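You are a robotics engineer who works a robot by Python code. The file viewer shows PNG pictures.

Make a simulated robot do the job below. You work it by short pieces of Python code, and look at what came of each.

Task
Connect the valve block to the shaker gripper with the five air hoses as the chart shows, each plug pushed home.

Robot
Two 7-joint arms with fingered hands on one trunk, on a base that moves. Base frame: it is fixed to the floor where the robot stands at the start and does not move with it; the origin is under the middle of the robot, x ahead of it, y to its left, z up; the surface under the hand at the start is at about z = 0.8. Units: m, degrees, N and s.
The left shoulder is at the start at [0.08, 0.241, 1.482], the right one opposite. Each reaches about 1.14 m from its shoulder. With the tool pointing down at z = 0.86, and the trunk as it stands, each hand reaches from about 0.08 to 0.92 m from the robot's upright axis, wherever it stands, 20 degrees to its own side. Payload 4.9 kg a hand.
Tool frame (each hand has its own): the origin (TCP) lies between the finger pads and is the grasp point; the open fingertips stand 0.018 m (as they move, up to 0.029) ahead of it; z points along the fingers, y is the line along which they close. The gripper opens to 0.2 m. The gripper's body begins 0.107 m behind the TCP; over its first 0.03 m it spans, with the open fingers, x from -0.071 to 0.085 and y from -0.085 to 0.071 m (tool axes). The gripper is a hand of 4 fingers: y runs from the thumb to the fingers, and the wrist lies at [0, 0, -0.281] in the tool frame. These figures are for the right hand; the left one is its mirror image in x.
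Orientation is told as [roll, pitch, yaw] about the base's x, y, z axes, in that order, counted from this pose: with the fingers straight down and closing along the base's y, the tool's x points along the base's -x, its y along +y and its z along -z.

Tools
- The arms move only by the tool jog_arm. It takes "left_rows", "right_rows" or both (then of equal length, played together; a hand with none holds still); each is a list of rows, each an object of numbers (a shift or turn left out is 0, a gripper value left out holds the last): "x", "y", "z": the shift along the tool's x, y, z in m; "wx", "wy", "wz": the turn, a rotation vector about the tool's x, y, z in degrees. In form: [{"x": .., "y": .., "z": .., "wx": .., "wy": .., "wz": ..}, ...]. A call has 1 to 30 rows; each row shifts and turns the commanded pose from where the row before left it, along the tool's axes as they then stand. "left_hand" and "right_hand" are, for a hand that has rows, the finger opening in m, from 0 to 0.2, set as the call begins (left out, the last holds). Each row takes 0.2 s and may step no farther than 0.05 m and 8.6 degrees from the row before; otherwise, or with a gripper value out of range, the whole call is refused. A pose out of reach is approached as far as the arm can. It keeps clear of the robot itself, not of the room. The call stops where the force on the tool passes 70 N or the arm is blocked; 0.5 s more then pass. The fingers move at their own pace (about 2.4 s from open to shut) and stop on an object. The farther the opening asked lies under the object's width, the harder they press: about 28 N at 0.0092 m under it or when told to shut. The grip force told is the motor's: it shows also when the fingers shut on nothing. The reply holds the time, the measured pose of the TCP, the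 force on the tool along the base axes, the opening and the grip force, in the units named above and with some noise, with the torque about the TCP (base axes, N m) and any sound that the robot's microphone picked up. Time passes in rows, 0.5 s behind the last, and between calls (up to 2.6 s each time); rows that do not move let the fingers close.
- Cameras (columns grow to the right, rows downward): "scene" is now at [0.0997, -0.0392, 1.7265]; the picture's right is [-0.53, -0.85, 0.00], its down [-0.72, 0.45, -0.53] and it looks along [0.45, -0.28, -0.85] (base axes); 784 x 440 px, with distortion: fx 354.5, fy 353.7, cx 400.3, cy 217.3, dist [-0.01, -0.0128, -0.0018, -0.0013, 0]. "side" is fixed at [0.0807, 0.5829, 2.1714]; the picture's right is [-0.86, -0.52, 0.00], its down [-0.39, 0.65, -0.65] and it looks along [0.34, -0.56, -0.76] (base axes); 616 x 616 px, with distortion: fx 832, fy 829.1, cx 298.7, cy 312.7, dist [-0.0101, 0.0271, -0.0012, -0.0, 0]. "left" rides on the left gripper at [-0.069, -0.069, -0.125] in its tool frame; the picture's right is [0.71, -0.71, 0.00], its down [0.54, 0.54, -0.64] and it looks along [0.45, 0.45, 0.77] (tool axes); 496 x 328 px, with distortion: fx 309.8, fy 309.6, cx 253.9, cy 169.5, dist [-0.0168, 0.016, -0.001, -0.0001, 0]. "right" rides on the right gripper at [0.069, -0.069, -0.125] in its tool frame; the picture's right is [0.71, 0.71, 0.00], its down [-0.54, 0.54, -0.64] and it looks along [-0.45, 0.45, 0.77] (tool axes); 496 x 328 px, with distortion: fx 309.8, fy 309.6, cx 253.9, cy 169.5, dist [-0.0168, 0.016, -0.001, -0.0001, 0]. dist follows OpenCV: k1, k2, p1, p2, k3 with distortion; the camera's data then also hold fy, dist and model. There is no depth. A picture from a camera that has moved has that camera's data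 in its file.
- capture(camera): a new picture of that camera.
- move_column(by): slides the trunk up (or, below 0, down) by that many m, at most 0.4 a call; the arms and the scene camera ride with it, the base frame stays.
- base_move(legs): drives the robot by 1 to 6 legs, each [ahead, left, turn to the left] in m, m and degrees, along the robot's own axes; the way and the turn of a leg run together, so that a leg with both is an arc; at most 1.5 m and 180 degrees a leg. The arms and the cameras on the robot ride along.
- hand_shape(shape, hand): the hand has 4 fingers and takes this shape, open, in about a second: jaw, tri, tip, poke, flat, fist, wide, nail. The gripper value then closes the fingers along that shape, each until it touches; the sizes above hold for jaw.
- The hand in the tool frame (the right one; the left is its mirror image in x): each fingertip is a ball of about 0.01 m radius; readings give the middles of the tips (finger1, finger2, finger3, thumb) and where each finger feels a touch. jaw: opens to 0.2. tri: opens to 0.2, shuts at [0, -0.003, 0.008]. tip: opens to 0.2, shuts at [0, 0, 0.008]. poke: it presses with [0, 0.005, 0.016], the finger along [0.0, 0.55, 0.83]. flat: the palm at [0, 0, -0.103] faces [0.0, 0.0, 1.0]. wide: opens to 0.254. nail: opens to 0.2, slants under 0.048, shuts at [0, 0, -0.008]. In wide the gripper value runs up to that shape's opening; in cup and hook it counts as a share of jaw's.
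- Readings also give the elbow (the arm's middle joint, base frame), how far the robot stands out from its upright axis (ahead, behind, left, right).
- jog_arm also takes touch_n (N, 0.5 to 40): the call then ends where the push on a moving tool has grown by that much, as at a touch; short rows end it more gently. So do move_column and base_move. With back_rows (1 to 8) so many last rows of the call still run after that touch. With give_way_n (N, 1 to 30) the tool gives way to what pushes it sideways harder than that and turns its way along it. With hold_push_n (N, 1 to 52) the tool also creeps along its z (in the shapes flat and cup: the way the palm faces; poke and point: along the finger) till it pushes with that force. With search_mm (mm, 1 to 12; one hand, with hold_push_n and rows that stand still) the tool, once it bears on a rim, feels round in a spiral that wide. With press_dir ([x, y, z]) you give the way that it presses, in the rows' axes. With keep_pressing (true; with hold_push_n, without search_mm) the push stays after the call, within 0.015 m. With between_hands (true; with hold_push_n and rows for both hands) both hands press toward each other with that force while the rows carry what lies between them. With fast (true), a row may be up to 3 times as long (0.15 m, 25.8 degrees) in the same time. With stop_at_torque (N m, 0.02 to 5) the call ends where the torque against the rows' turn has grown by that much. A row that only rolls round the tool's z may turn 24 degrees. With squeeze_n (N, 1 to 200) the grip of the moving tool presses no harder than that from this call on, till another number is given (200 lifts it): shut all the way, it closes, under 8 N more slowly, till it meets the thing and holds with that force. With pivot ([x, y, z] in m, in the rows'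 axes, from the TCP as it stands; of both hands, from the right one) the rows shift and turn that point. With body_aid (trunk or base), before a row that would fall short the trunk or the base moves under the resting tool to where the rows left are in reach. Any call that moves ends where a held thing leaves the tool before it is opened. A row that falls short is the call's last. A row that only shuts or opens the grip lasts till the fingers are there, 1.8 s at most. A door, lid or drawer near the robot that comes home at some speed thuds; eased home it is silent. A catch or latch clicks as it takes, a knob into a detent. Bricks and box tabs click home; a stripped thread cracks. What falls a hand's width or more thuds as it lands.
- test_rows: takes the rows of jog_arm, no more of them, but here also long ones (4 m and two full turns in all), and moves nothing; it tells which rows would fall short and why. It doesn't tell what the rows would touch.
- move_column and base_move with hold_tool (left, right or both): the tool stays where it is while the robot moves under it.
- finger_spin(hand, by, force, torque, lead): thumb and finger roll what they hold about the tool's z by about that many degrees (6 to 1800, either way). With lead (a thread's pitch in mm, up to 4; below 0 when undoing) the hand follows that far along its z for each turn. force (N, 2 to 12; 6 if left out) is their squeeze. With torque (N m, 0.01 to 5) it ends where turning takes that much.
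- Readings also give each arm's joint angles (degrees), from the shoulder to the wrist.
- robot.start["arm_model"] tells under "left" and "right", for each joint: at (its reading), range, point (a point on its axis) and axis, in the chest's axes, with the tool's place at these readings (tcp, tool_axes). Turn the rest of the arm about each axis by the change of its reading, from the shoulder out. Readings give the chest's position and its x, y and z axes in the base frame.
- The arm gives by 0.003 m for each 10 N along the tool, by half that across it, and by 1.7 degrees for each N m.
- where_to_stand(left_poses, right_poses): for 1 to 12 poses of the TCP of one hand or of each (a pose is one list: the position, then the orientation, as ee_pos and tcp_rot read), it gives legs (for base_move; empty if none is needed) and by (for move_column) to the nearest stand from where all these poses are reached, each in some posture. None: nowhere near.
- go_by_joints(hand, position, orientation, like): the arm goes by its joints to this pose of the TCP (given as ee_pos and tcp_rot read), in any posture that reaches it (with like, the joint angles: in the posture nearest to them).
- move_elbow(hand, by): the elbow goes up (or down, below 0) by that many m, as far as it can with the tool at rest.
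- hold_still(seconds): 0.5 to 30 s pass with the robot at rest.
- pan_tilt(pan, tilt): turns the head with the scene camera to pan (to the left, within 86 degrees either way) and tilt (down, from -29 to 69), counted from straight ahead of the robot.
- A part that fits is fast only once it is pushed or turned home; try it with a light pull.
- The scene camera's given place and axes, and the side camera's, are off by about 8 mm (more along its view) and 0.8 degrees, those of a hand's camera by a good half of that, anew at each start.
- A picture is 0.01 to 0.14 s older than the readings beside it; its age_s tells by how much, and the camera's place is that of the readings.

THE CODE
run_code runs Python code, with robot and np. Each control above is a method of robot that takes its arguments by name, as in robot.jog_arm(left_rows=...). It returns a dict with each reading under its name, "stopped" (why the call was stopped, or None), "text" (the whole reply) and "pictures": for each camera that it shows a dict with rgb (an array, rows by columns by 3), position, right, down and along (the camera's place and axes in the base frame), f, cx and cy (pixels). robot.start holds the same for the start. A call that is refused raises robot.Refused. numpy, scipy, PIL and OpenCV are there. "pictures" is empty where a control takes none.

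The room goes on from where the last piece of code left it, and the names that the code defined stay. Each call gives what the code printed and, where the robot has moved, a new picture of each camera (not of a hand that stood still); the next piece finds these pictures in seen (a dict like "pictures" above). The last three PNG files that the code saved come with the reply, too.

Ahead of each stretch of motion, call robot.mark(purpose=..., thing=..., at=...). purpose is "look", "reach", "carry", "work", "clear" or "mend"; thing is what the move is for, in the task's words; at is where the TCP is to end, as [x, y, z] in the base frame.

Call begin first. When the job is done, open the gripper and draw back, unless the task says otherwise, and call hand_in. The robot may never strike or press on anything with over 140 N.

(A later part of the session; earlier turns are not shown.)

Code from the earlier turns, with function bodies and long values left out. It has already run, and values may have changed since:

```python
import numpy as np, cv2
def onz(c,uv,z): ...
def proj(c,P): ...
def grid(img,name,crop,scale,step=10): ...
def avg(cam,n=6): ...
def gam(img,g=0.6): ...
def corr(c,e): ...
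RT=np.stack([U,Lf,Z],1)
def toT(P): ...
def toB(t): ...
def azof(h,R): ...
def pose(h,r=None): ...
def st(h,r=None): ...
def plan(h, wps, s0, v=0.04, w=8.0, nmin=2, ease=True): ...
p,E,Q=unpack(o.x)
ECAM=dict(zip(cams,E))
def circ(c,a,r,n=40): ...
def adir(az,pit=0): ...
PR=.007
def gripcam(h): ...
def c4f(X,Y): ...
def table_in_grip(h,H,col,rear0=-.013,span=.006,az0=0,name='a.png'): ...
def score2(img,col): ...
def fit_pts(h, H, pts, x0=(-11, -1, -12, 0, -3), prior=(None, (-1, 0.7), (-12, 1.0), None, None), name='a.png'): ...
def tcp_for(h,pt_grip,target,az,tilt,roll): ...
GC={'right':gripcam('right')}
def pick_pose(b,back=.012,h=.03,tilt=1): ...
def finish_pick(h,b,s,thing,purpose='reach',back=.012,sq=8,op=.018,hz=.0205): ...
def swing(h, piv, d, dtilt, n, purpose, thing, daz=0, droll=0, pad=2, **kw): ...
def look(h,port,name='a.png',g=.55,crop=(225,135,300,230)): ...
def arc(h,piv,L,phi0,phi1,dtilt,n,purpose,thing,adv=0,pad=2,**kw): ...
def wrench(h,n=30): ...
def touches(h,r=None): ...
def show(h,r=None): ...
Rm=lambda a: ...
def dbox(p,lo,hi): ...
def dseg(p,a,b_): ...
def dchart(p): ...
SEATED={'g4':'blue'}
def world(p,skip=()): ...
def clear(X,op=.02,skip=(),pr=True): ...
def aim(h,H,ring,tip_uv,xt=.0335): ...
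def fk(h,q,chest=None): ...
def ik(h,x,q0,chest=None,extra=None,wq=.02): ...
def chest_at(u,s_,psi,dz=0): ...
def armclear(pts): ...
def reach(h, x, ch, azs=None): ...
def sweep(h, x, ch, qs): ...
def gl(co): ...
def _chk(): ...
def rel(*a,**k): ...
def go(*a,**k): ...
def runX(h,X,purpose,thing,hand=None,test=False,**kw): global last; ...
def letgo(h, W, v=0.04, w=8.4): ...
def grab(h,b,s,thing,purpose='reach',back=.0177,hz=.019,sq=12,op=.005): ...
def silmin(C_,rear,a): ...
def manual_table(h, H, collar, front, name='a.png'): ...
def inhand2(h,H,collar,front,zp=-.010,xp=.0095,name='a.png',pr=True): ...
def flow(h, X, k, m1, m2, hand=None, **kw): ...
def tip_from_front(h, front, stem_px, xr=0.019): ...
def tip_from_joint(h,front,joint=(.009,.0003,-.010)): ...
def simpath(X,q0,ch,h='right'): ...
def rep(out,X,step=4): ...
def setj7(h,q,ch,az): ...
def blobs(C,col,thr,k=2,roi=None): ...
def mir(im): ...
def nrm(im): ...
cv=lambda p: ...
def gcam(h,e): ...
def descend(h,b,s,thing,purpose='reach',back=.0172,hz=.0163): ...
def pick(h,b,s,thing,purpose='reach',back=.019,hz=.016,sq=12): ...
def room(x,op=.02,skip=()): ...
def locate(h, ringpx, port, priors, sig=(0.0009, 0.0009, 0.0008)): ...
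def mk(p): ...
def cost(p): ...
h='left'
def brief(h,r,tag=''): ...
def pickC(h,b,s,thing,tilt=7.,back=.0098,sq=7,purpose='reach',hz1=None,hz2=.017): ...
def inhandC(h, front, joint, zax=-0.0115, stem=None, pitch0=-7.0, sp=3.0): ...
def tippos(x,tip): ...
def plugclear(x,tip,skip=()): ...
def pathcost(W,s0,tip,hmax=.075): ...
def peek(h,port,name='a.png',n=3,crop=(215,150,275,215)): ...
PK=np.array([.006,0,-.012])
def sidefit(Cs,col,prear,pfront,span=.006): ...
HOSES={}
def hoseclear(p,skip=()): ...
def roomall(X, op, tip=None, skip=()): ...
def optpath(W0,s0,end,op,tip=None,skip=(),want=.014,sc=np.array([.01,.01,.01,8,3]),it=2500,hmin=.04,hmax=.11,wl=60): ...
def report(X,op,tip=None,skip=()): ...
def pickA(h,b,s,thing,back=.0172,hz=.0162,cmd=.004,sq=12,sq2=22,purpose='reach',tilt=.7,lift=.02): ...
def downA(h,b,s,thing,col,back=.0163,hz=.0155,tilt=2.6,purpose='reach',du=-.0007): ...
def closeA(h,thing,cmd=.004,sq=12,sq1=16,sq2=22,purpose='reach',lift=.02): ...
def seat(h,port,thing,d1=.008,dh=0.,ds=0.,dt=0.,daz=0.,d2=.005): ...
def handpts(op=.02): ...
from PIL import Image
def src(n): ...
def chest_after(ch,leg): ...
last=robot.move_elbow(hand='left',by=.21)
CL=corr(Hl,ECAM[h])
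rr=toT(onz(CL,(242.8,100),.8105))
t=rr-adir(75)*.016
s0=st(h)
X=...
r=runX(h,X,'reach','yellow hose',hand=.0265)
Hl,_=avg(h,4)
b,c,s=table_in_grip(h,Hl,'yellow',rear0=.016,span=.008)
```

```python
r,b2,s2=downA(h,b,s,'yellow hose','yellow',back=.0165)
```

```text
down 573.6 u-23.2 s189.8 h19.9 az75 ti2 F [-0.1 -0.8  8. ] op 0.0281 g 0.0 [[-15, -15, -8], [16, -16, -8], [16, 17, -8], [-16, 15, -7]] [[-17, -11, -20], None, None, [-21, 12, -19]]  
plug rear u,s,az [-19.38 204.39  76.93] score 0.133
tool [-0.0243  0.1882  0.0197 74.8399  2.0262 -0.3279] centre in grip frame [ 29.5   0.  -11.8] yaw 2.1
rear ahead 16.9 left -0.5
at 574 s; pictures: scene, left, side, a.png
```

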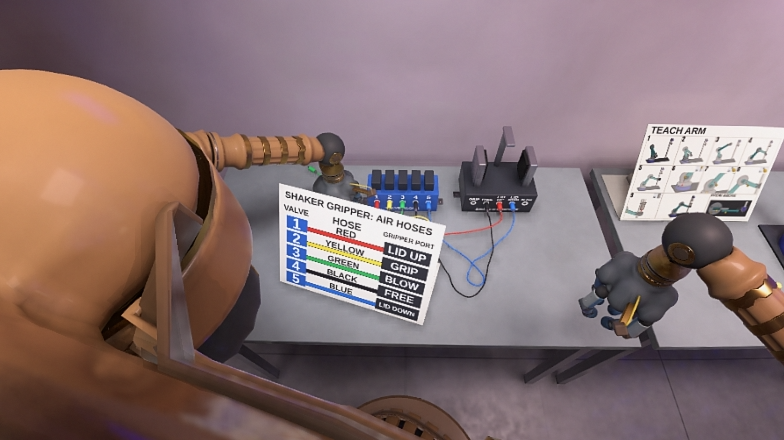

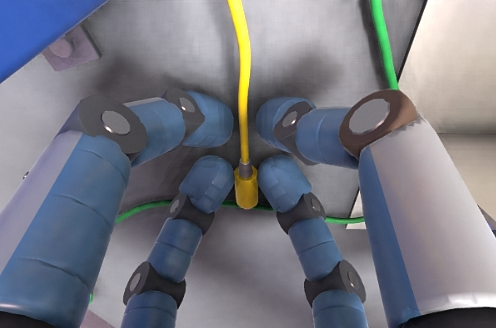

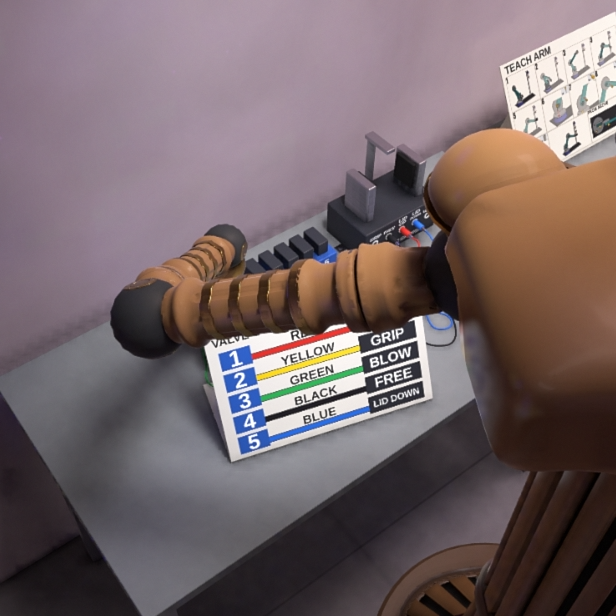

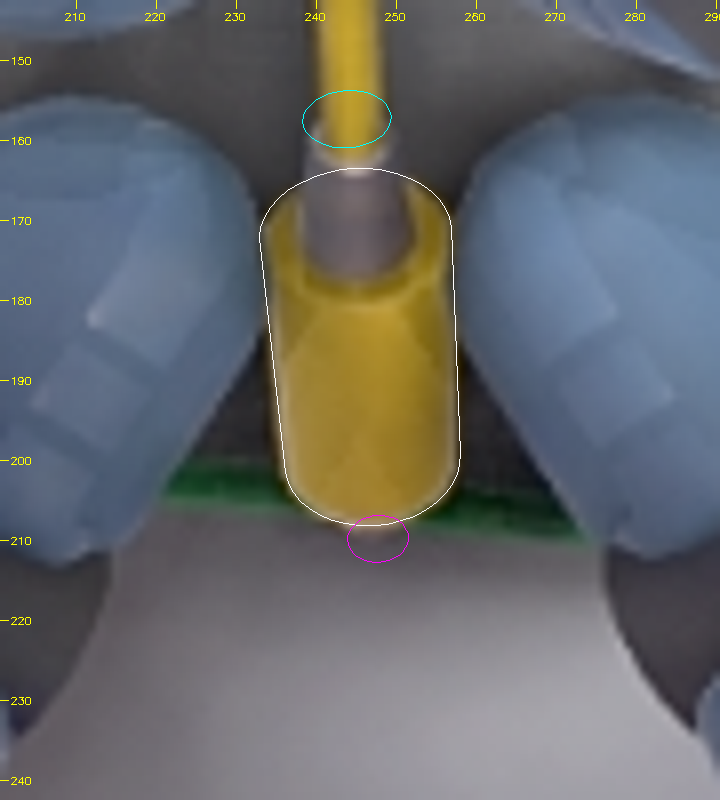

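```python
ok=closeA(h,'yellow hose');print(ok)
Hl,_=avg(h,4);grid(Hl['rgb'],'a.png',(195,110,295,230),8)
```

```text
pinch 574.7 u-24.8 s188.9 h20.1 az75 ti2 F [-0.5 -1.6  9.2] op 0.0084 g 4.9 [[-10, -10, -8], [10, -9, -8], [10, 11, -8], [-10, 10, -8]] [[-12, -5, -20], [11, -3, -12], [11, 3, -12], [-16, 7, -19]]  
shut 575.7 u-24.6 s188.7 h18.1 az75 ti2 F [-1.2 -0.9  6.4] op 0.0077 g 11.9 [[-8, -8, -7], [5, -8, -7], [5, 7, -6], [-8, 8, -7]] [None, [7, -5, -10], [7, 4, -13], [-13, 5, -17]]  
shut 576.4 u-24.8 s188.6 h17.7 az75 ti2 F [-1.7 -1.   3.7] op 0.0075 g 18.0 [[-7, -7, -6], [6, -9, -7], [6, 7, -7], [-8, 8, -6]] [None, [4, -5, -9], None, [-8, 6, -13]]  
lift 577.6 u-26.1 s189.2 h36.6 az75 ti2 F [ 0.5  0.9 -0.8] op 0.0063 g 9.6 [[-7, -7, -7], [6, -10, -7], [6, 7, -7], [-7, 7, -7]] [None, None, None, None]  
True
at 578 s; pictures: scene, left, side, a.png
```

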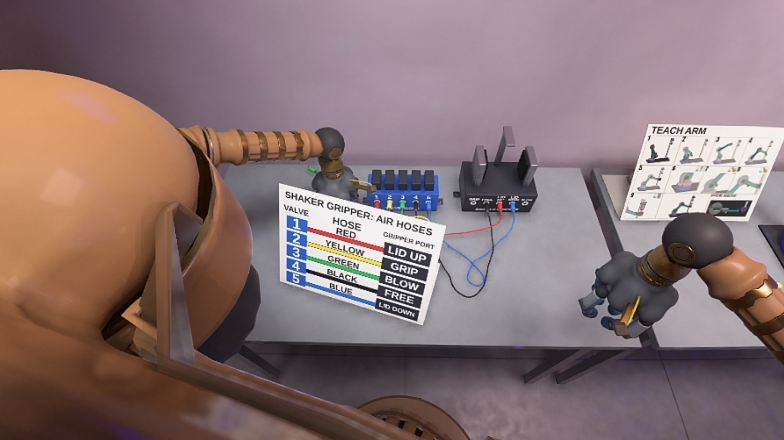

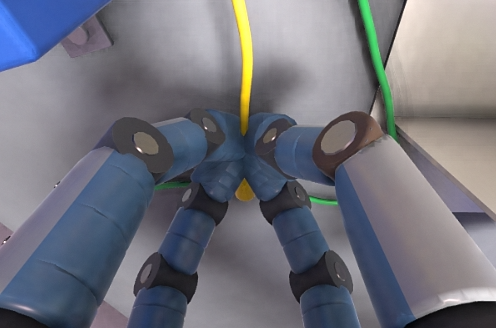

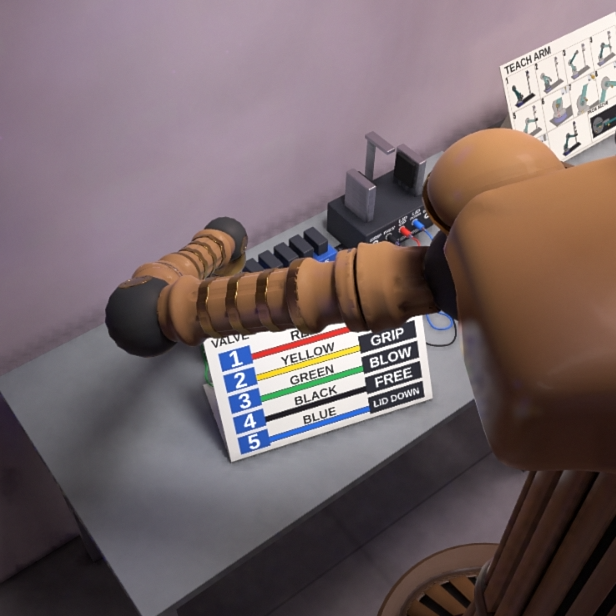

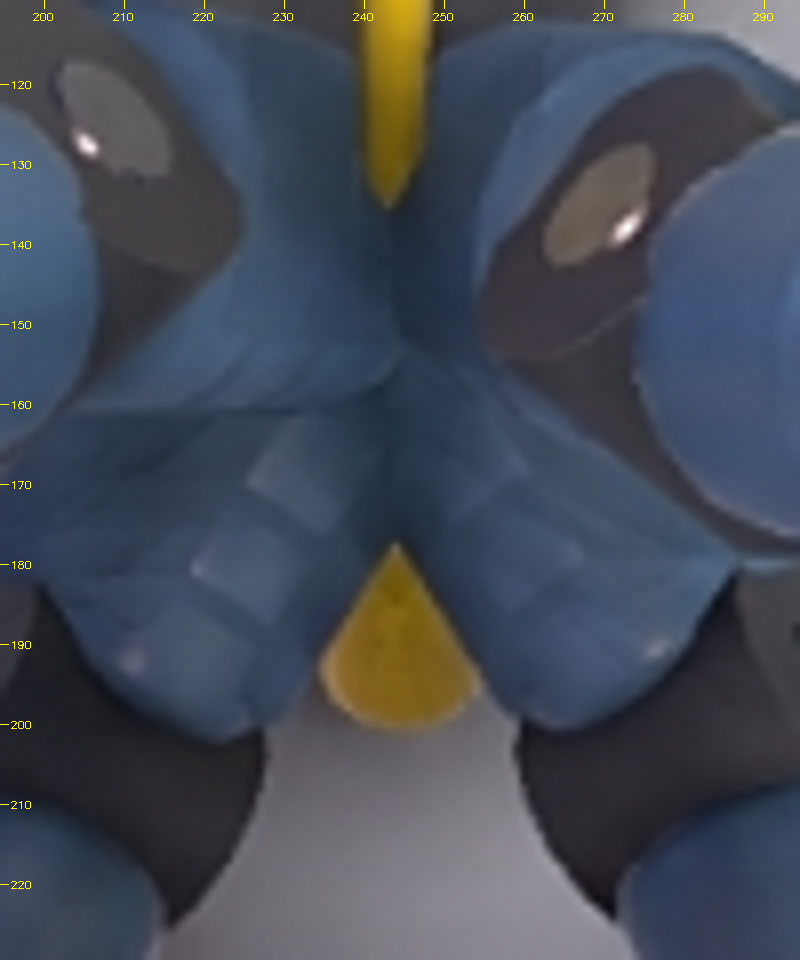

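```python
tip=np.array([.0515,0,-.025]);q=toT(Q['g1']);print(q)
HOSES['g3']=[np.array(p) for p in ([-.04,-.3057,.05],[-.075,-.295,.047],[-.10,-.26,.042],[-.115,-.2,.04],[-.115,-.1,.045],[-.1,0.05,.05])]
pre=tcp_for(h,tip,q+[-.012,0,.003],2,9,0);print(np.round(pre,4))
s0=st(h)
W=[(-.026,.182,.09,68,1,0),(-.032,.13,.145,54,0,0),(-.048,.02,.165,36,0,0),(-.066,-.10,.155,18,2,0),(-.078,-.20,.11,5,6,0),pre]
X=plan(h,W,s0,v=.03,w=7);report(X,.008,tip);print(len(X))
chn=(np.array(last['chest position']),np.array(last['chest axes']).T);sp=simpath(X,last[h+'_joint angles'],chn,h);print(sp[-1][0].round(),sp[-1][3].round(3),[int(x[4]*1e3) for x in sp])
x=X[len(X)//2];print(x)
```

```text
[-0.0017 -0.2255  0.051 ]
[-0.0684 -0.2274  0.0706  2.      9.      0.    ]
hard [22, 28, 29, 32, 34, 30, 33, 39, 44, 47, 47, 43, 40, 42, 52, 57, 50, 41, 33, 29]
soft [45, 62, 74, 80, 81, 78, 72, 73, 76, 76, 74, 71, 68, 67, 74, 71, 56, 38, 26, 20]
plug [77, 84, 89, 72, 54, 40, 23, 18, 21, 22, 24, 25, 26, 28, 40, 37, 20, 16, 12, 9]
20
[  33.   73. -114.   84.   64.  -66.   51.] [-0.154  0.141  0.532] [67, 86, 110, 132, 149, 160, 168, 175, 179, 181, 182, 181, 180, 177, 170, 160, 147, 136, 128, 123]
[-0.0564 -0.0346  0.1626 27.5589  0.5441  0.    ]
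at 578 s; pictures: none, as the robot has not moved
```

```python
r=runX(h,X,'carry','yellow hose')
Hl=peek(h,'g1',crop=(215,170,285,240))
grid(Hl['rgb'],'b.png',(0,0,496,328),2,step=50)
cs,_=avg('side',4);Cs=corr(cs,ECAM['side'])
sc_,_=avg('scene',6);grid(sc_['rgb'],'c.png',(280,150,540,280),6,step=20)
```

```text
left T [-0.0669 -0.2303  0.0665  2.2396  9.1122 -0.0422] F(T) [0.5 1.3 0.6]  M [-0.01 -0.01 -0.01] open 0.005 grip 9.6
  j [33.5, 72.5, -114.4, 85.0, 62.8, -65.8, 51.6] elbow [-0.151  0.144  0.532] stopped None t 582.6 
  tips [[-5.5, -6.5, -6.0], [6.5, -7.8, -6.0], [5.0, 6.2, -7.1], [-6.8, 7.2, -7.1]]
  touch [None, None, None, None]
ring [-0.0017 -0.2242  0.0493] r 8.94 px [248.  203.8] score 0.206
tool [-0.0681 -0.2277  0.0678]
at 583 s; pictures: scene, left, side, a.png, b.png, c.png
```

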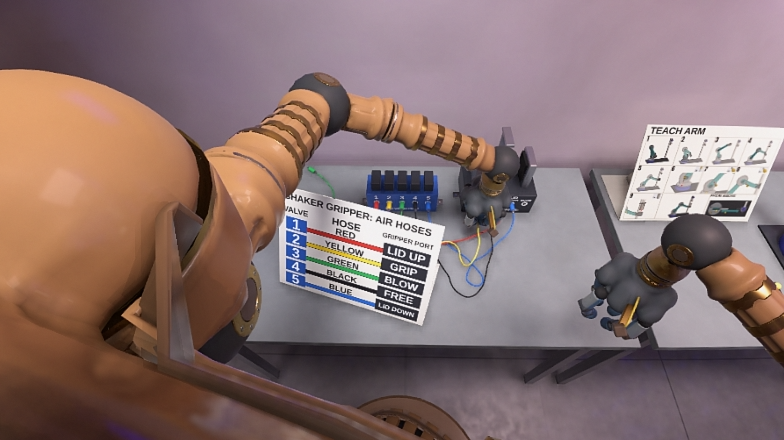

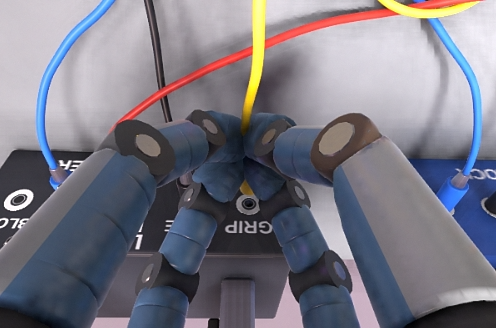

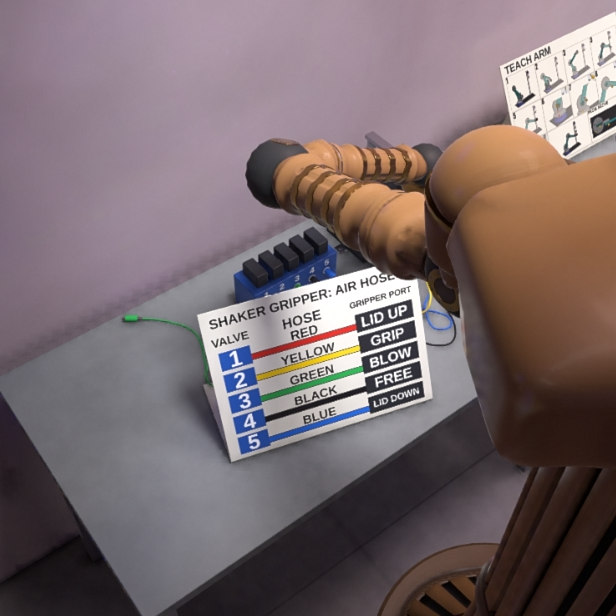

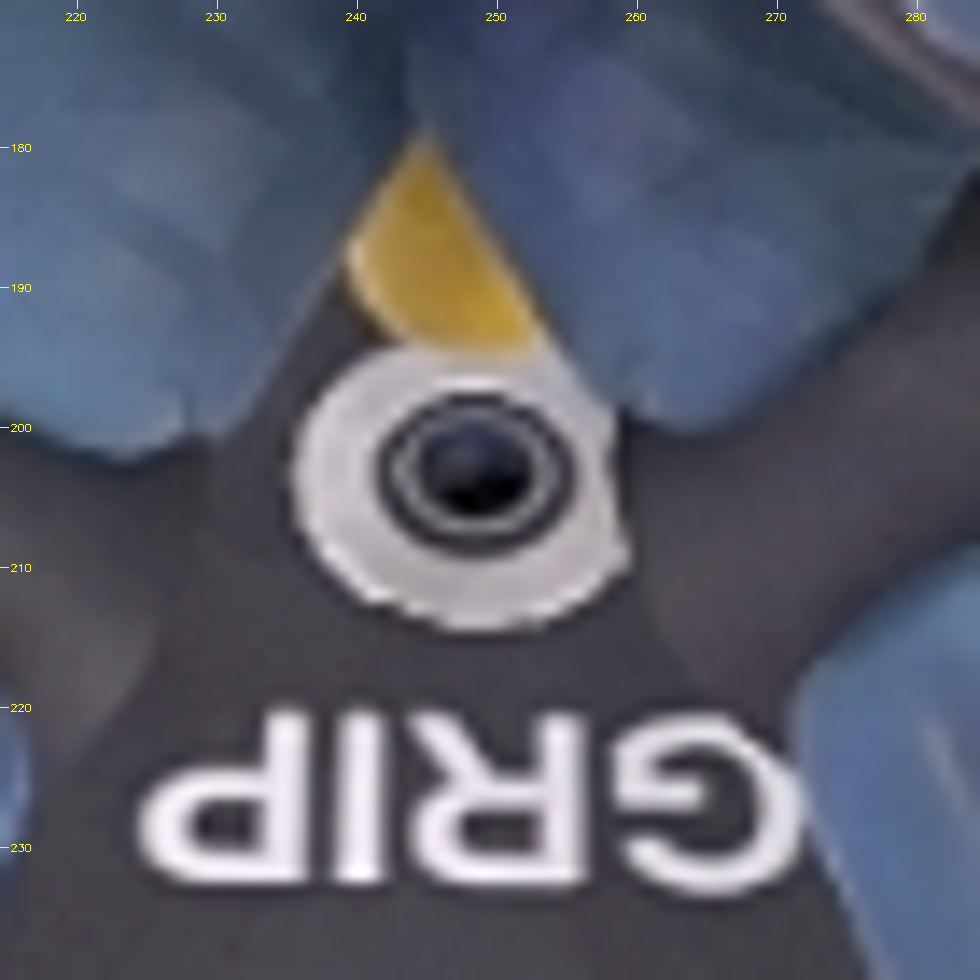

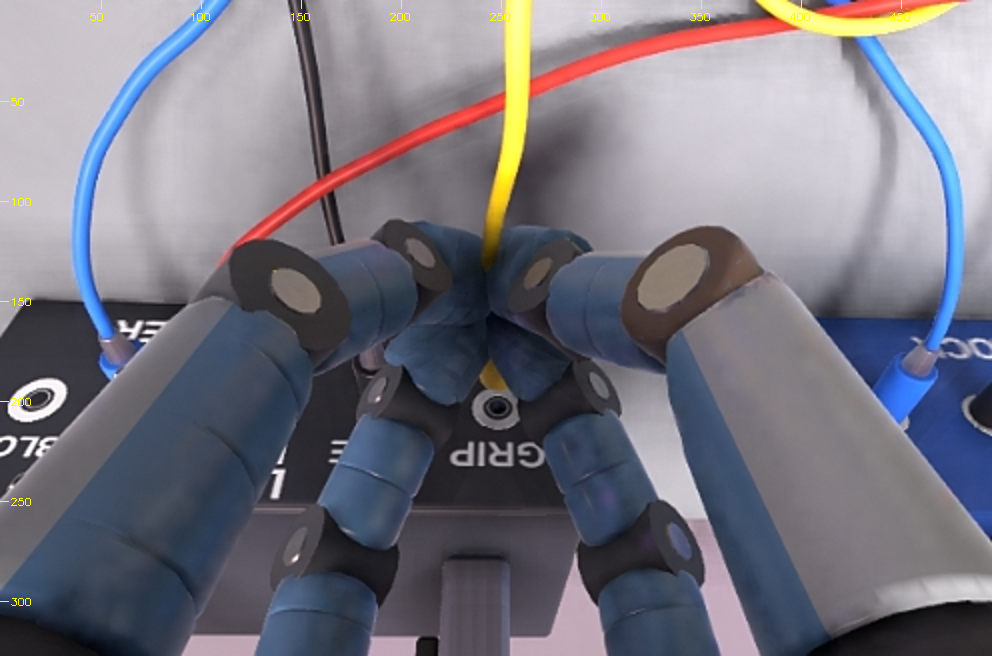

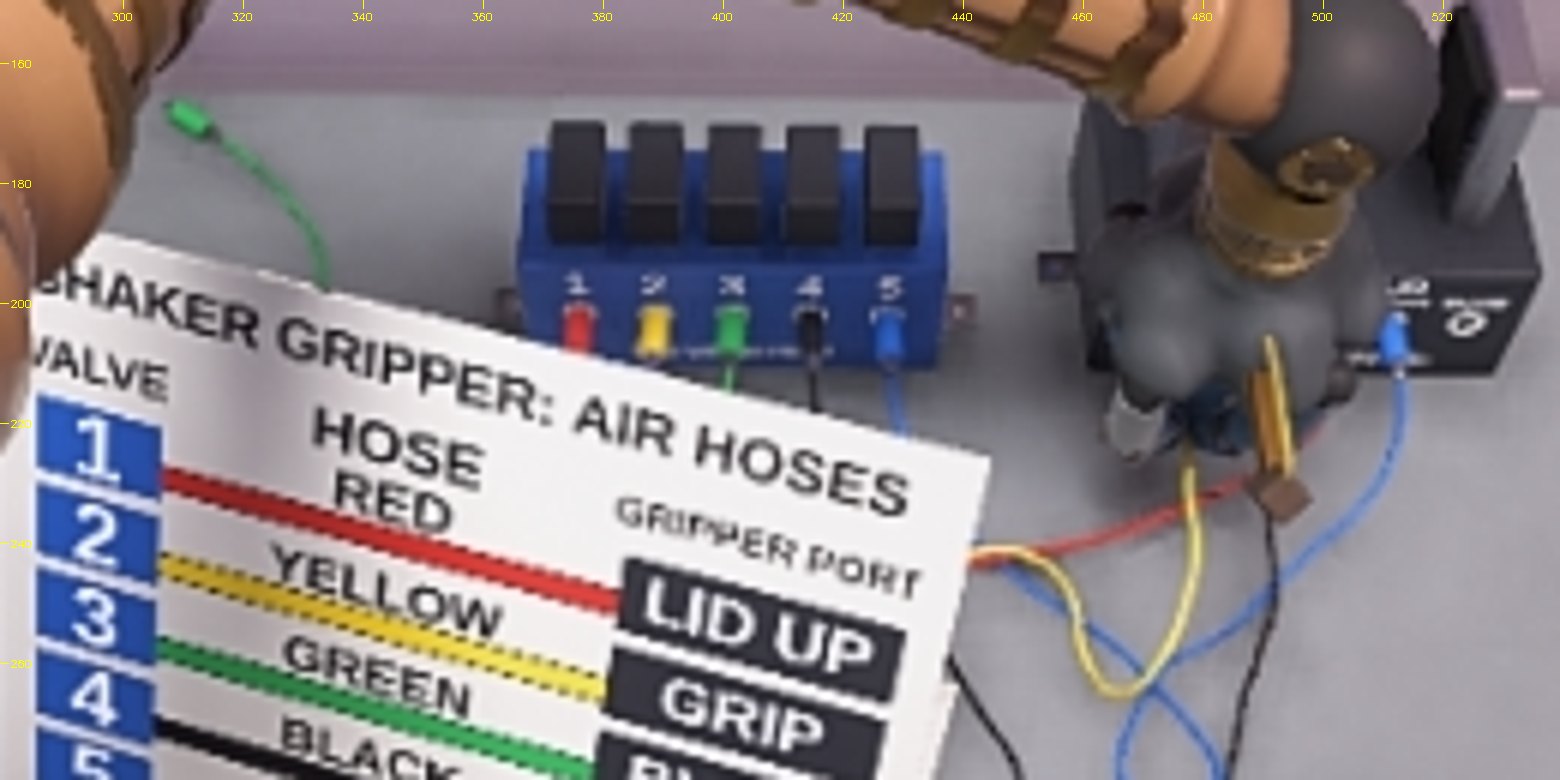

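```python
c=GC[h]
for pz in (-.0125,-.010):
    for pit in (0,-14,-20,-25,-30,-35):
        a=adir(5,pit);pv=np.array([.009,0,pz]);fr=pv+a*.037;tp=pv+a*.046
        print(pz,pit,'rim',proj(c,circ(fr,a,PR-.0002))[:,1].max().round(1),proj(c,fr)[0][0].round(1),'tip px',proj(c,tp)[0].round(1),(tp*1e3).round(1))
```

```text
-0.0125 0 rim 211.9 251.3 tip px [252.6 213.3] [ 54.8   4.  -12.5]
-0.0125 -14 rim 201.9 251.2 tip px [252.3 199.8] [ 53.5   3.9 -23.6]
-0.0125 -20 rim 197.1 251.0 tip px [252.1 193.6] [ 52.1   3.8 -28.2]
-0.0125 -25 rim 193.0 250.8 tip px [251.9 188.3] [ 50.5   3.6 -31.9]
-0.0125 -30 rim 188.7 250.6 tip px [251.6 182.9] [ 48.7   3.5 -35.5]
-0.0125 -35 rim 184.2 250.4 tip px [251.4 177.5] [ 46.5   3.3 -38.9]
-0.01 0 rim 214.9 251.3 tip px [252.6 216.1] [ 54.8   4.  -10. ]
-0.01 -14 rim 204.7 251.2 tip px [252.3 202.4] [ 53.5   3.9 -21.1]
-0.01 -20 rim 199.9 251.0 tip px [252.1 196.1] [ 52.1   3.8 -25.7]
-0.01 -25 rim 195.6 250.8 tip px [251.9 190.8] [ 50.5   3.6 -29.4]
-0.01 -30 rim 191.3 250.6 tip px [251.7 185.4] [ 48.7   3.5 -33. ]
-0.01 -35 rim 186.8 250.4 tip px [251.4 179.8] [ 46.5   3.3 -36.4]
at 583 s; pictures: none, as the robot has not moved
```

```python
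tip=np.array([.051,.0037,-.030]);s=st(h);tool=np.r_[-.0681,-.2277,.0678,s[3:]]
cur=tippos(tool,tip);d=np.array([-.0017,-.2242,.0493])+[-.008,0,.004]-cur;print(cur.round(4),d.round(4))
r=swing(h,tip,d,7,3,'work','yellow hose',daz=-3.5,pad=0,quiet=True);brief(h,r,'pre')
Hl=peek(h,'g1',crop=(220,165,280,225))
```

```text
[-0.0132 -0.2219  0.0463] [ 0.0035 -0.0023  0.007 ]
pre 583.6 u-66.4 s-226.5 h68.7 az-2 ti16 F [0.5 0.4 0.7] op 0.005 g 9.6 [[-6, -7, -6], [7, -8, -6], [5, 6, -7], [-7, 7, -7]] [None, None, None, None]  
ring [-0.0017 -0.2264  0.0489] r 8.95 px [251.4 190.9] score 0.181
tool [-0.0677 -0.2279  0.0685]
at 584 s; pictures: scene, left, side, a.png
```

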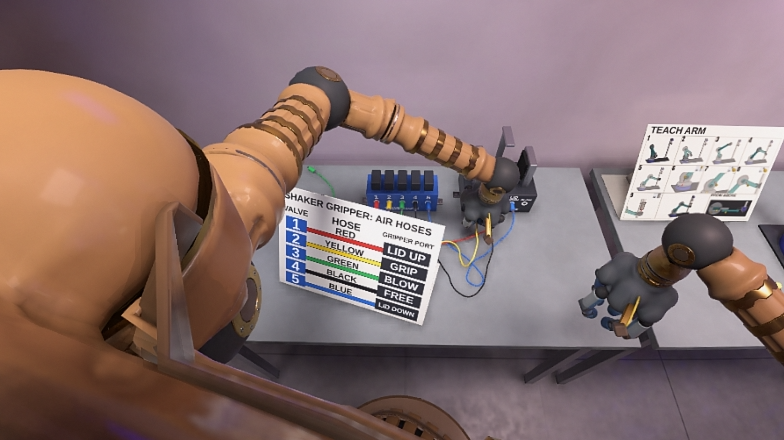

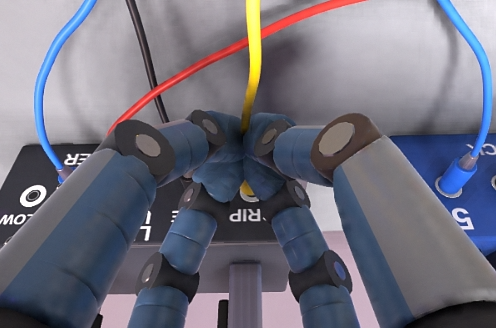

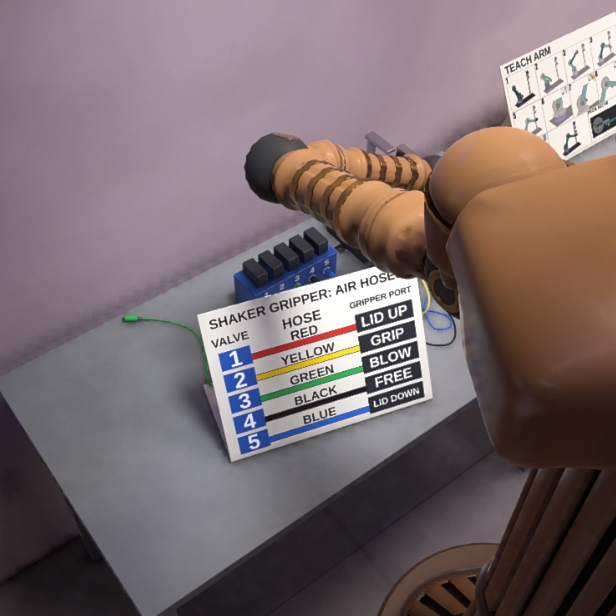

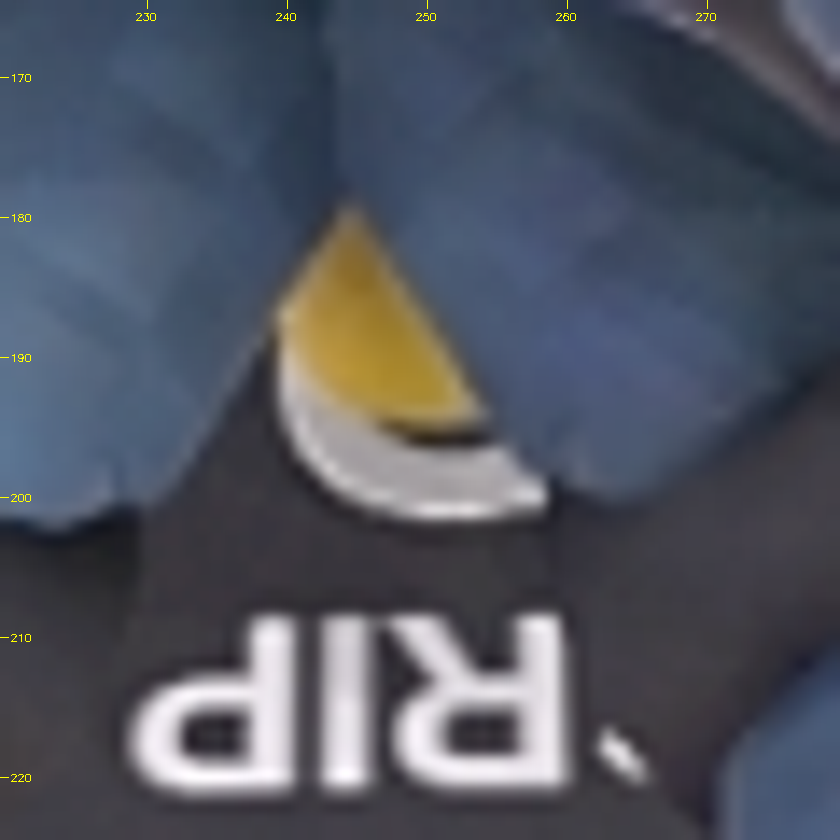

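```python
r=rel(h,[[.0025,0,-.0014],[.003,0,-.0017],[.0025,0,-.0012],[0,0,0],[0,0,0]],'work','yellow hose',quiet=True);brief(h,r,'feed');print((np.array(r[h+'_mean force'])@RT).round(1))
Hl=peek(h,'g1',crop=(220,165,280,225))
```

```text
feed 585.1 u-58.5 s-227.7 h63.9 az-2 ti16 F [-3.  -0.5 -0.8] op 0.0049 g 22.5 [[-6, -7, -6], [5, -7, -8], [5, 6, -7], [-7, 7, -7]] [None, None, None, None]  
[-3.  -0.2 -0.1]
ring [-0.0017 -0.2246  0.0488] r 8.8 px [251.  191.5] score 0.142
tool [-0.0597 -0.226   0.0632]
at 585 s; pictures: scene, left, side, a.png
```

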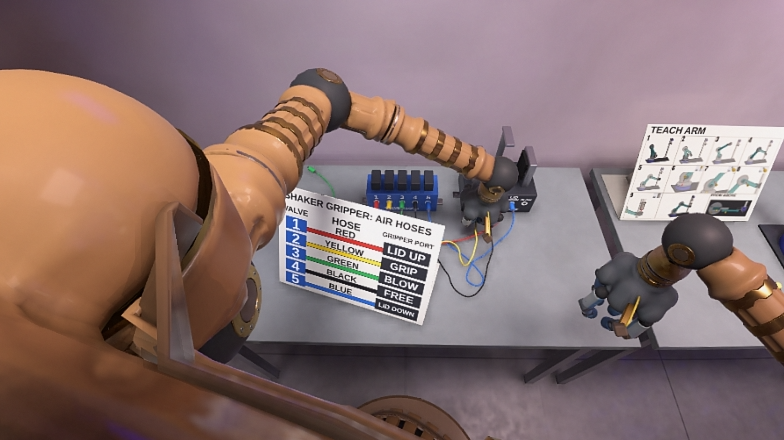

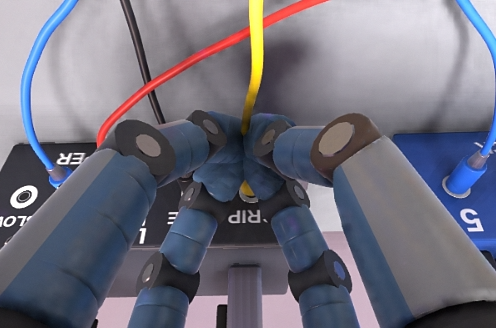

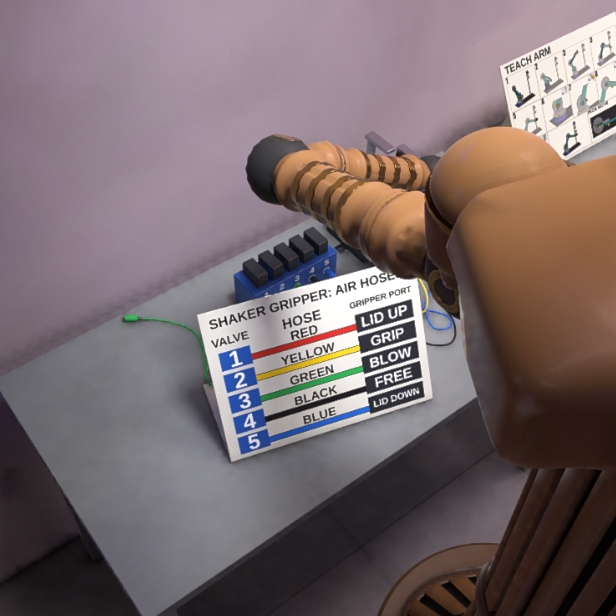

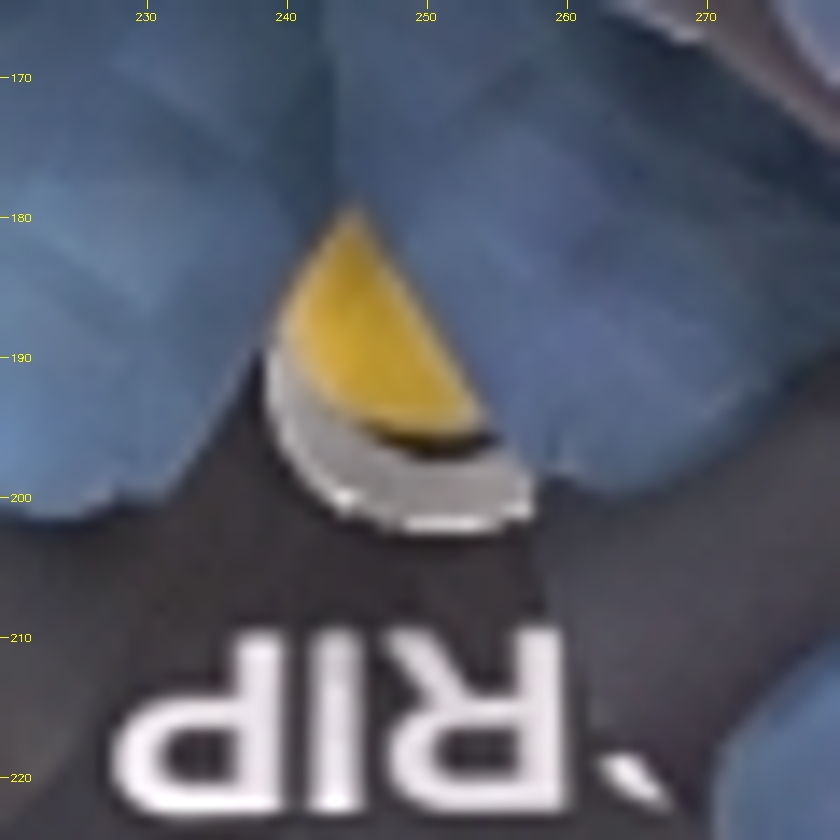

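```python
print(PK)
ok=seat(h,'g1','yellow hose',d1=.008,dh=-.0045,ds=.003,dt=-3,daz=1.5);print(ok)
Hl=peek(h,'g1',crop=(220,165,280,225))
```

```text
[ 0.006  0.    -0.012]
push 586.2 u-54.3 s-225.8 h59.7 az-0 ti13 F [-10.7   0.3   0.4] op 0.0051 g 22.0 [[-6, -7, -6], [6, -7, -6], [5, 5, -6], [-7, 7, -7]] [None, None, None, None]  
push 587.1 u-49.2 s-225.0 h59.4 az-0 ti13 F [-11.   -0.2  -0.4] op 0.0051 g 22.4 [[-6, -7, -6], [6, -6, -6], [4, 6, -6], [-6, 7, -7]] [None, None, None, None] snap 
pull 588.6 u-53.7 s-224.5 h61.9 az-0 ti13 F [ 4.  -0.4  0.1] op 0.0045 g 22.2 [[-6, -7, -6], [5, -7, -6], [4, 6, -8], [-6, 7, -7]] [None, None, None, None]  
pull force [ 3.8 -0.5  0.6]
True
ring [-0.0017 -0.2242  0.0504] r 8.18 px [245.7 195.5] score 0.078
tool [-0.0549 -0.2235  0.0618]
at 589 s; pictures: scene, left, side, a.png
```

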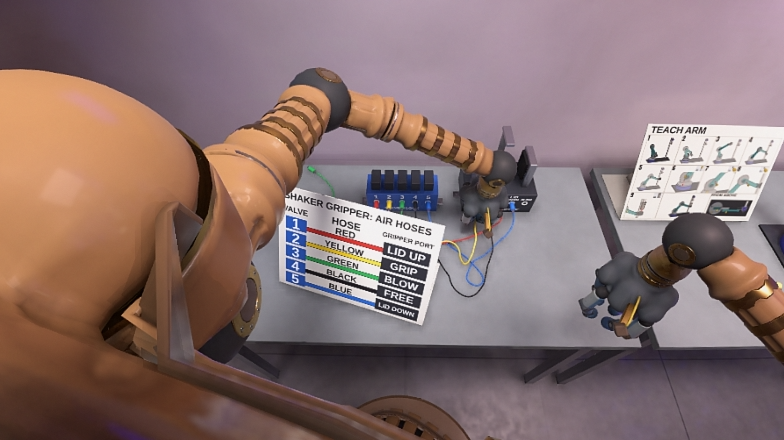

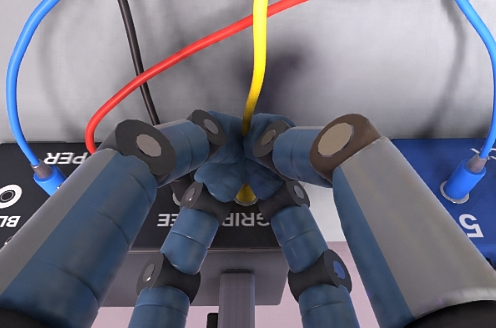

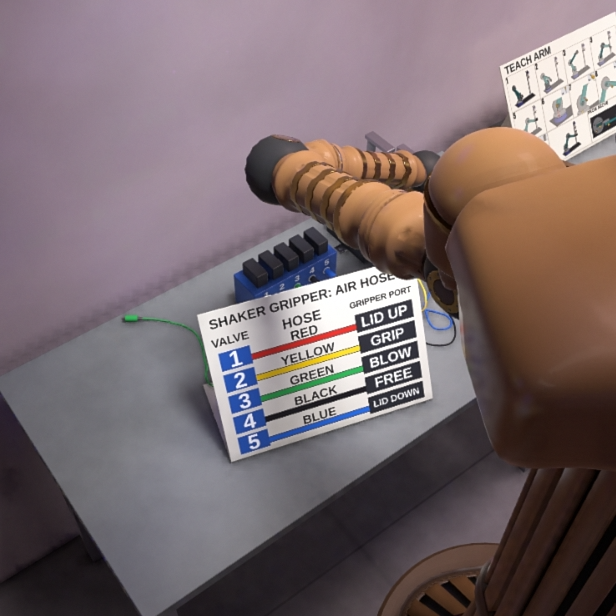

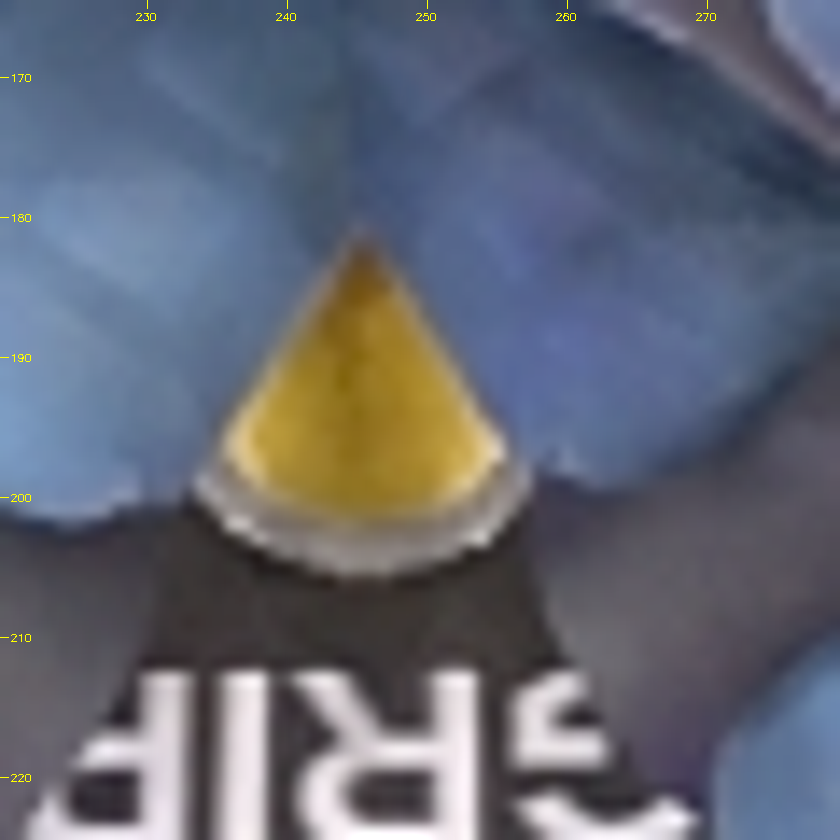

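```python
SEATED['g1']='yellow'
cs,_=avg('side',8);Cs=corr(cs,ECAM['side']);grid(gam(cs['rgb'],.6),'a.png',(0,480,140,616),8,step=10)
sc_,_=avg('scene',6);grid(gam(sc_['rgb'],.7),'b.png',(560,130,660,200),10,step=10)
bG=sidefit(Cs,'green',(137.5,317.5),(124.5,318))
```

```text
plug rear u,s,az [159.85 303.34  54.72] score 0.165
at 589 s; pictures: a.png, b.png
```

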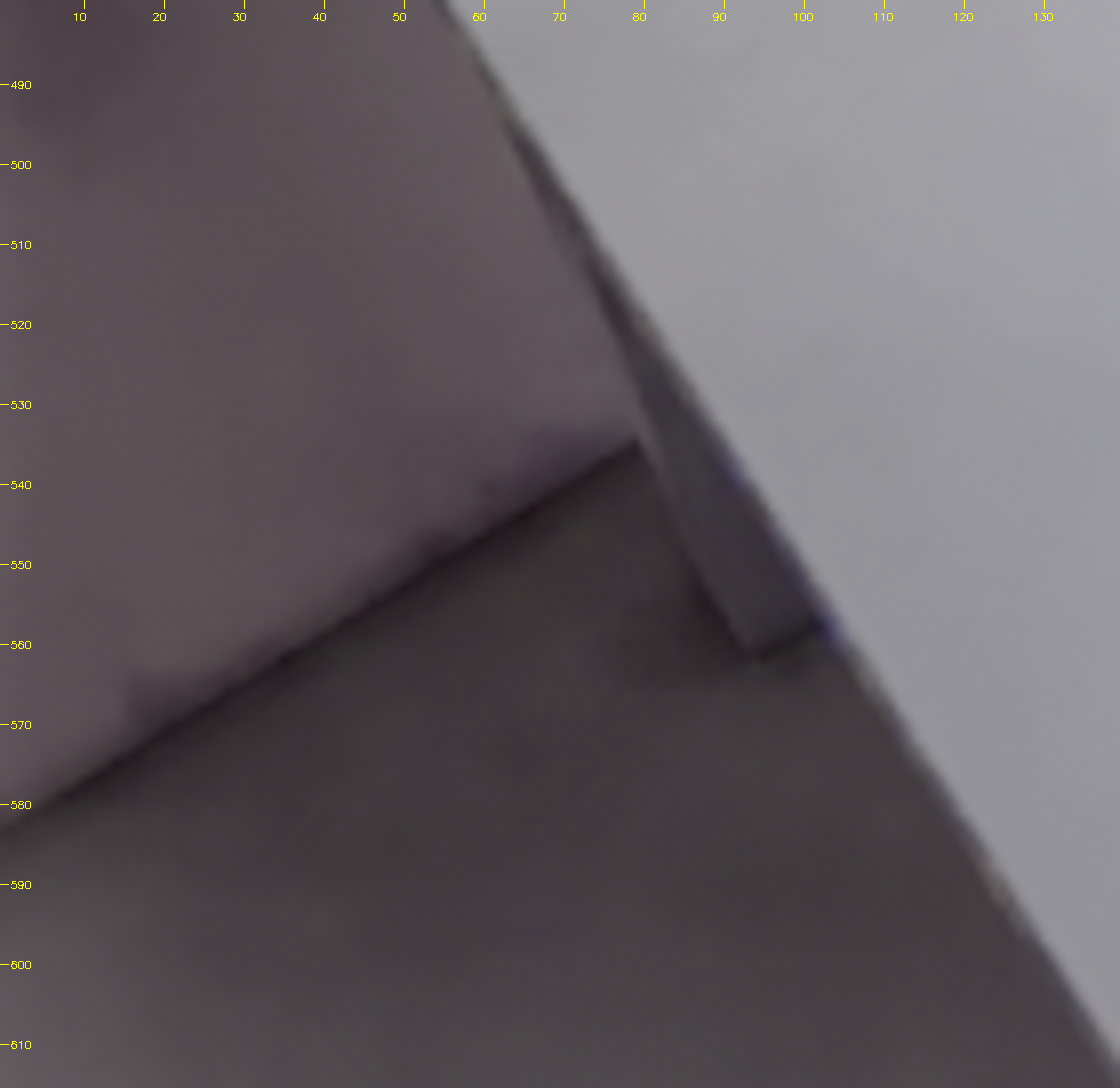

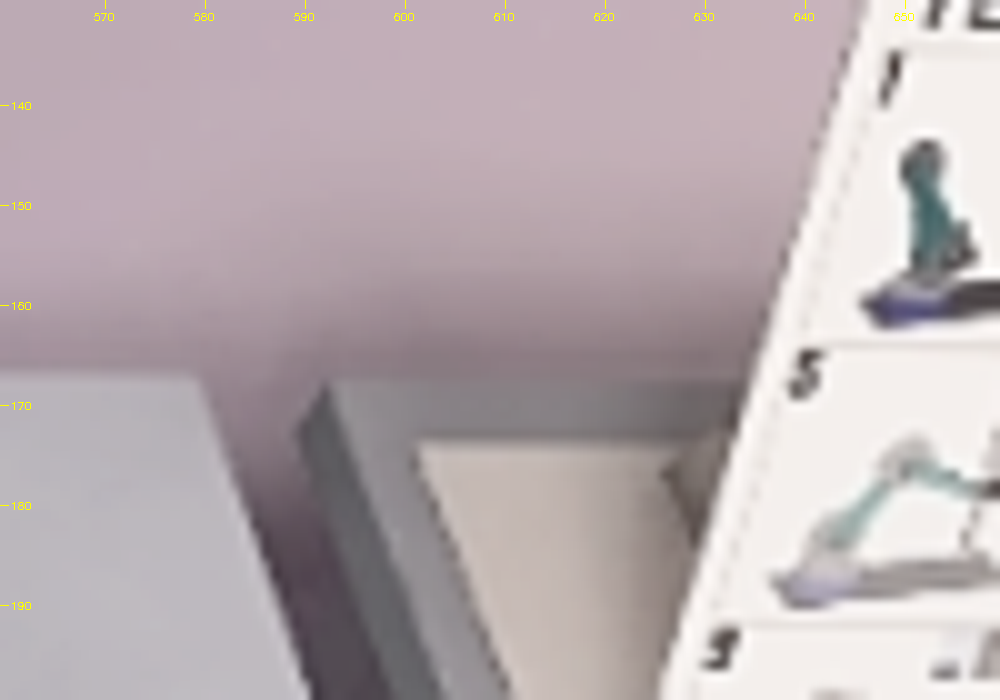

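```python
for p in [(2,581.3),(40,557.7),(78,534.3),(93,562),(102,557)]: print(p,toT(onz(Cs,p,0.)).round(4))
print(toT(onz(CL,(358,297),0.)) if False else '')
t=np.array([.158,.304,0])-adir(54.7)*.016
for az,tilt,roll in ((54.7,2.6,0),(54.7,4,-2),(48,2.6,0),(60,2.6,0)):
    print(az,tilt,roll,end=' ');clear(np.array([t[0],t[1],.018,az,tilt,roll]),.026)
chn=(np.array(last['chest position']),np.array(last['chest axes']).T)
q_,ep,er=ik(h,np.array([t[0],t[1],.0155,54.7,2.6,0]),[70,65,-105,60,65,-65,40],chn);p,R,pts=fk(h,q_,chn);print(q_.round(),ep,er,np.linalg.norm(pts[5]-pts[1]),armclear(pts),toT(pts[3]))
```

```text
(2, 581.3) [ 0.2296  0.8124 -0.8   ]
(40, 557.7) [ 0.2302  0.7009 -0.8   ]
(78, 534.3) [ 0.2303  0.5851 -0.8   ]
(93, 562) [ 0.1318  0.5902 -0.8   ]
(102, 557) [ 0.13    0.5635 -0.8   ]

54.7 2.6 0 {'table': (np.float64(0.4), 'RLdistal', 0), 'wall': (np.float64(2.4), 'palm', 0)}
54.7 4 -2 {'table': (np.float64(-0.5), 'RLdistal', 0), 'wall': (np.float64(7.8), 'palm', 0)}
48 2.6 0 {'table': (np.float64(0.4), 'RLdistal', 0), 'wall': (np.float64(2.2), 'palm', 0)}
60 2.6 0 {'table': (np.float64(0.4), 'RLdistal', 0), 'wall': (np.float64(2.9), 'palm', 0)}
[ 65.  63. -99.  46.  73. -65.  28.] 0.004623270421904055 0.006046193422334162 0.82350944607263 0.0486841398945582 [-0.2259  0.3514  0.4757]
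at 589 s; pictures: none, as the robot has not moved
```

```python
import cv2
def palm_overlay(img,C,x,name,crop,k=10):
    im=cv2.resize(np.clip(img[crop[1]:crop[3],crop[0]:crop[2]],0,255).astype('u1'),None,fx=k,fy=k,interpolation=cv2.INTER_CUBIC)
    P,N=handpts(.008)
    for p,n in zip(P,N):
        if n in('palm','cam'):
            w=toB(x[:3]+Rm(x[3:])@p[:3]);d=w-np.array(C['position']);a=np.cross(d,[0,0,1]);a/=np.linalg.norm(a);b_=np.cross(d,a);b_/=np.linalg.norm(b_)
            t=np.linspace(0,2*np.pi,40);uv=proj(C,w+p[3]*(np.outer(np.cos(t),a)+np.outer(np.sin(t),b_)))
            cv2.polylines(im,[((uv-crop[:2]+.5)*k).astype(np.int32)],False,(255,255,0),1)
    Image.fromarray(im).save(name)
Cc=corr(sc_,ECAM['scene']);palm_overlay(gam(sc_['rgb'],.7),Cc,st(h),'a.png',np.array((440,150,540,245)))
xr=np.r_[toT(last['right_ee_pos']),azof('right',pose('right')[1])];print(xr);palm_overlay(gam(sc_['rgb'],.7),Cc,xr,'b.png',np.array((570,230,700,345)),8)
```

```text
[ -0.4038  -0.4337   0.2188 -38.3999  -0.1414   0.2828]
at 589 s; pictures: a.png, b.png
```

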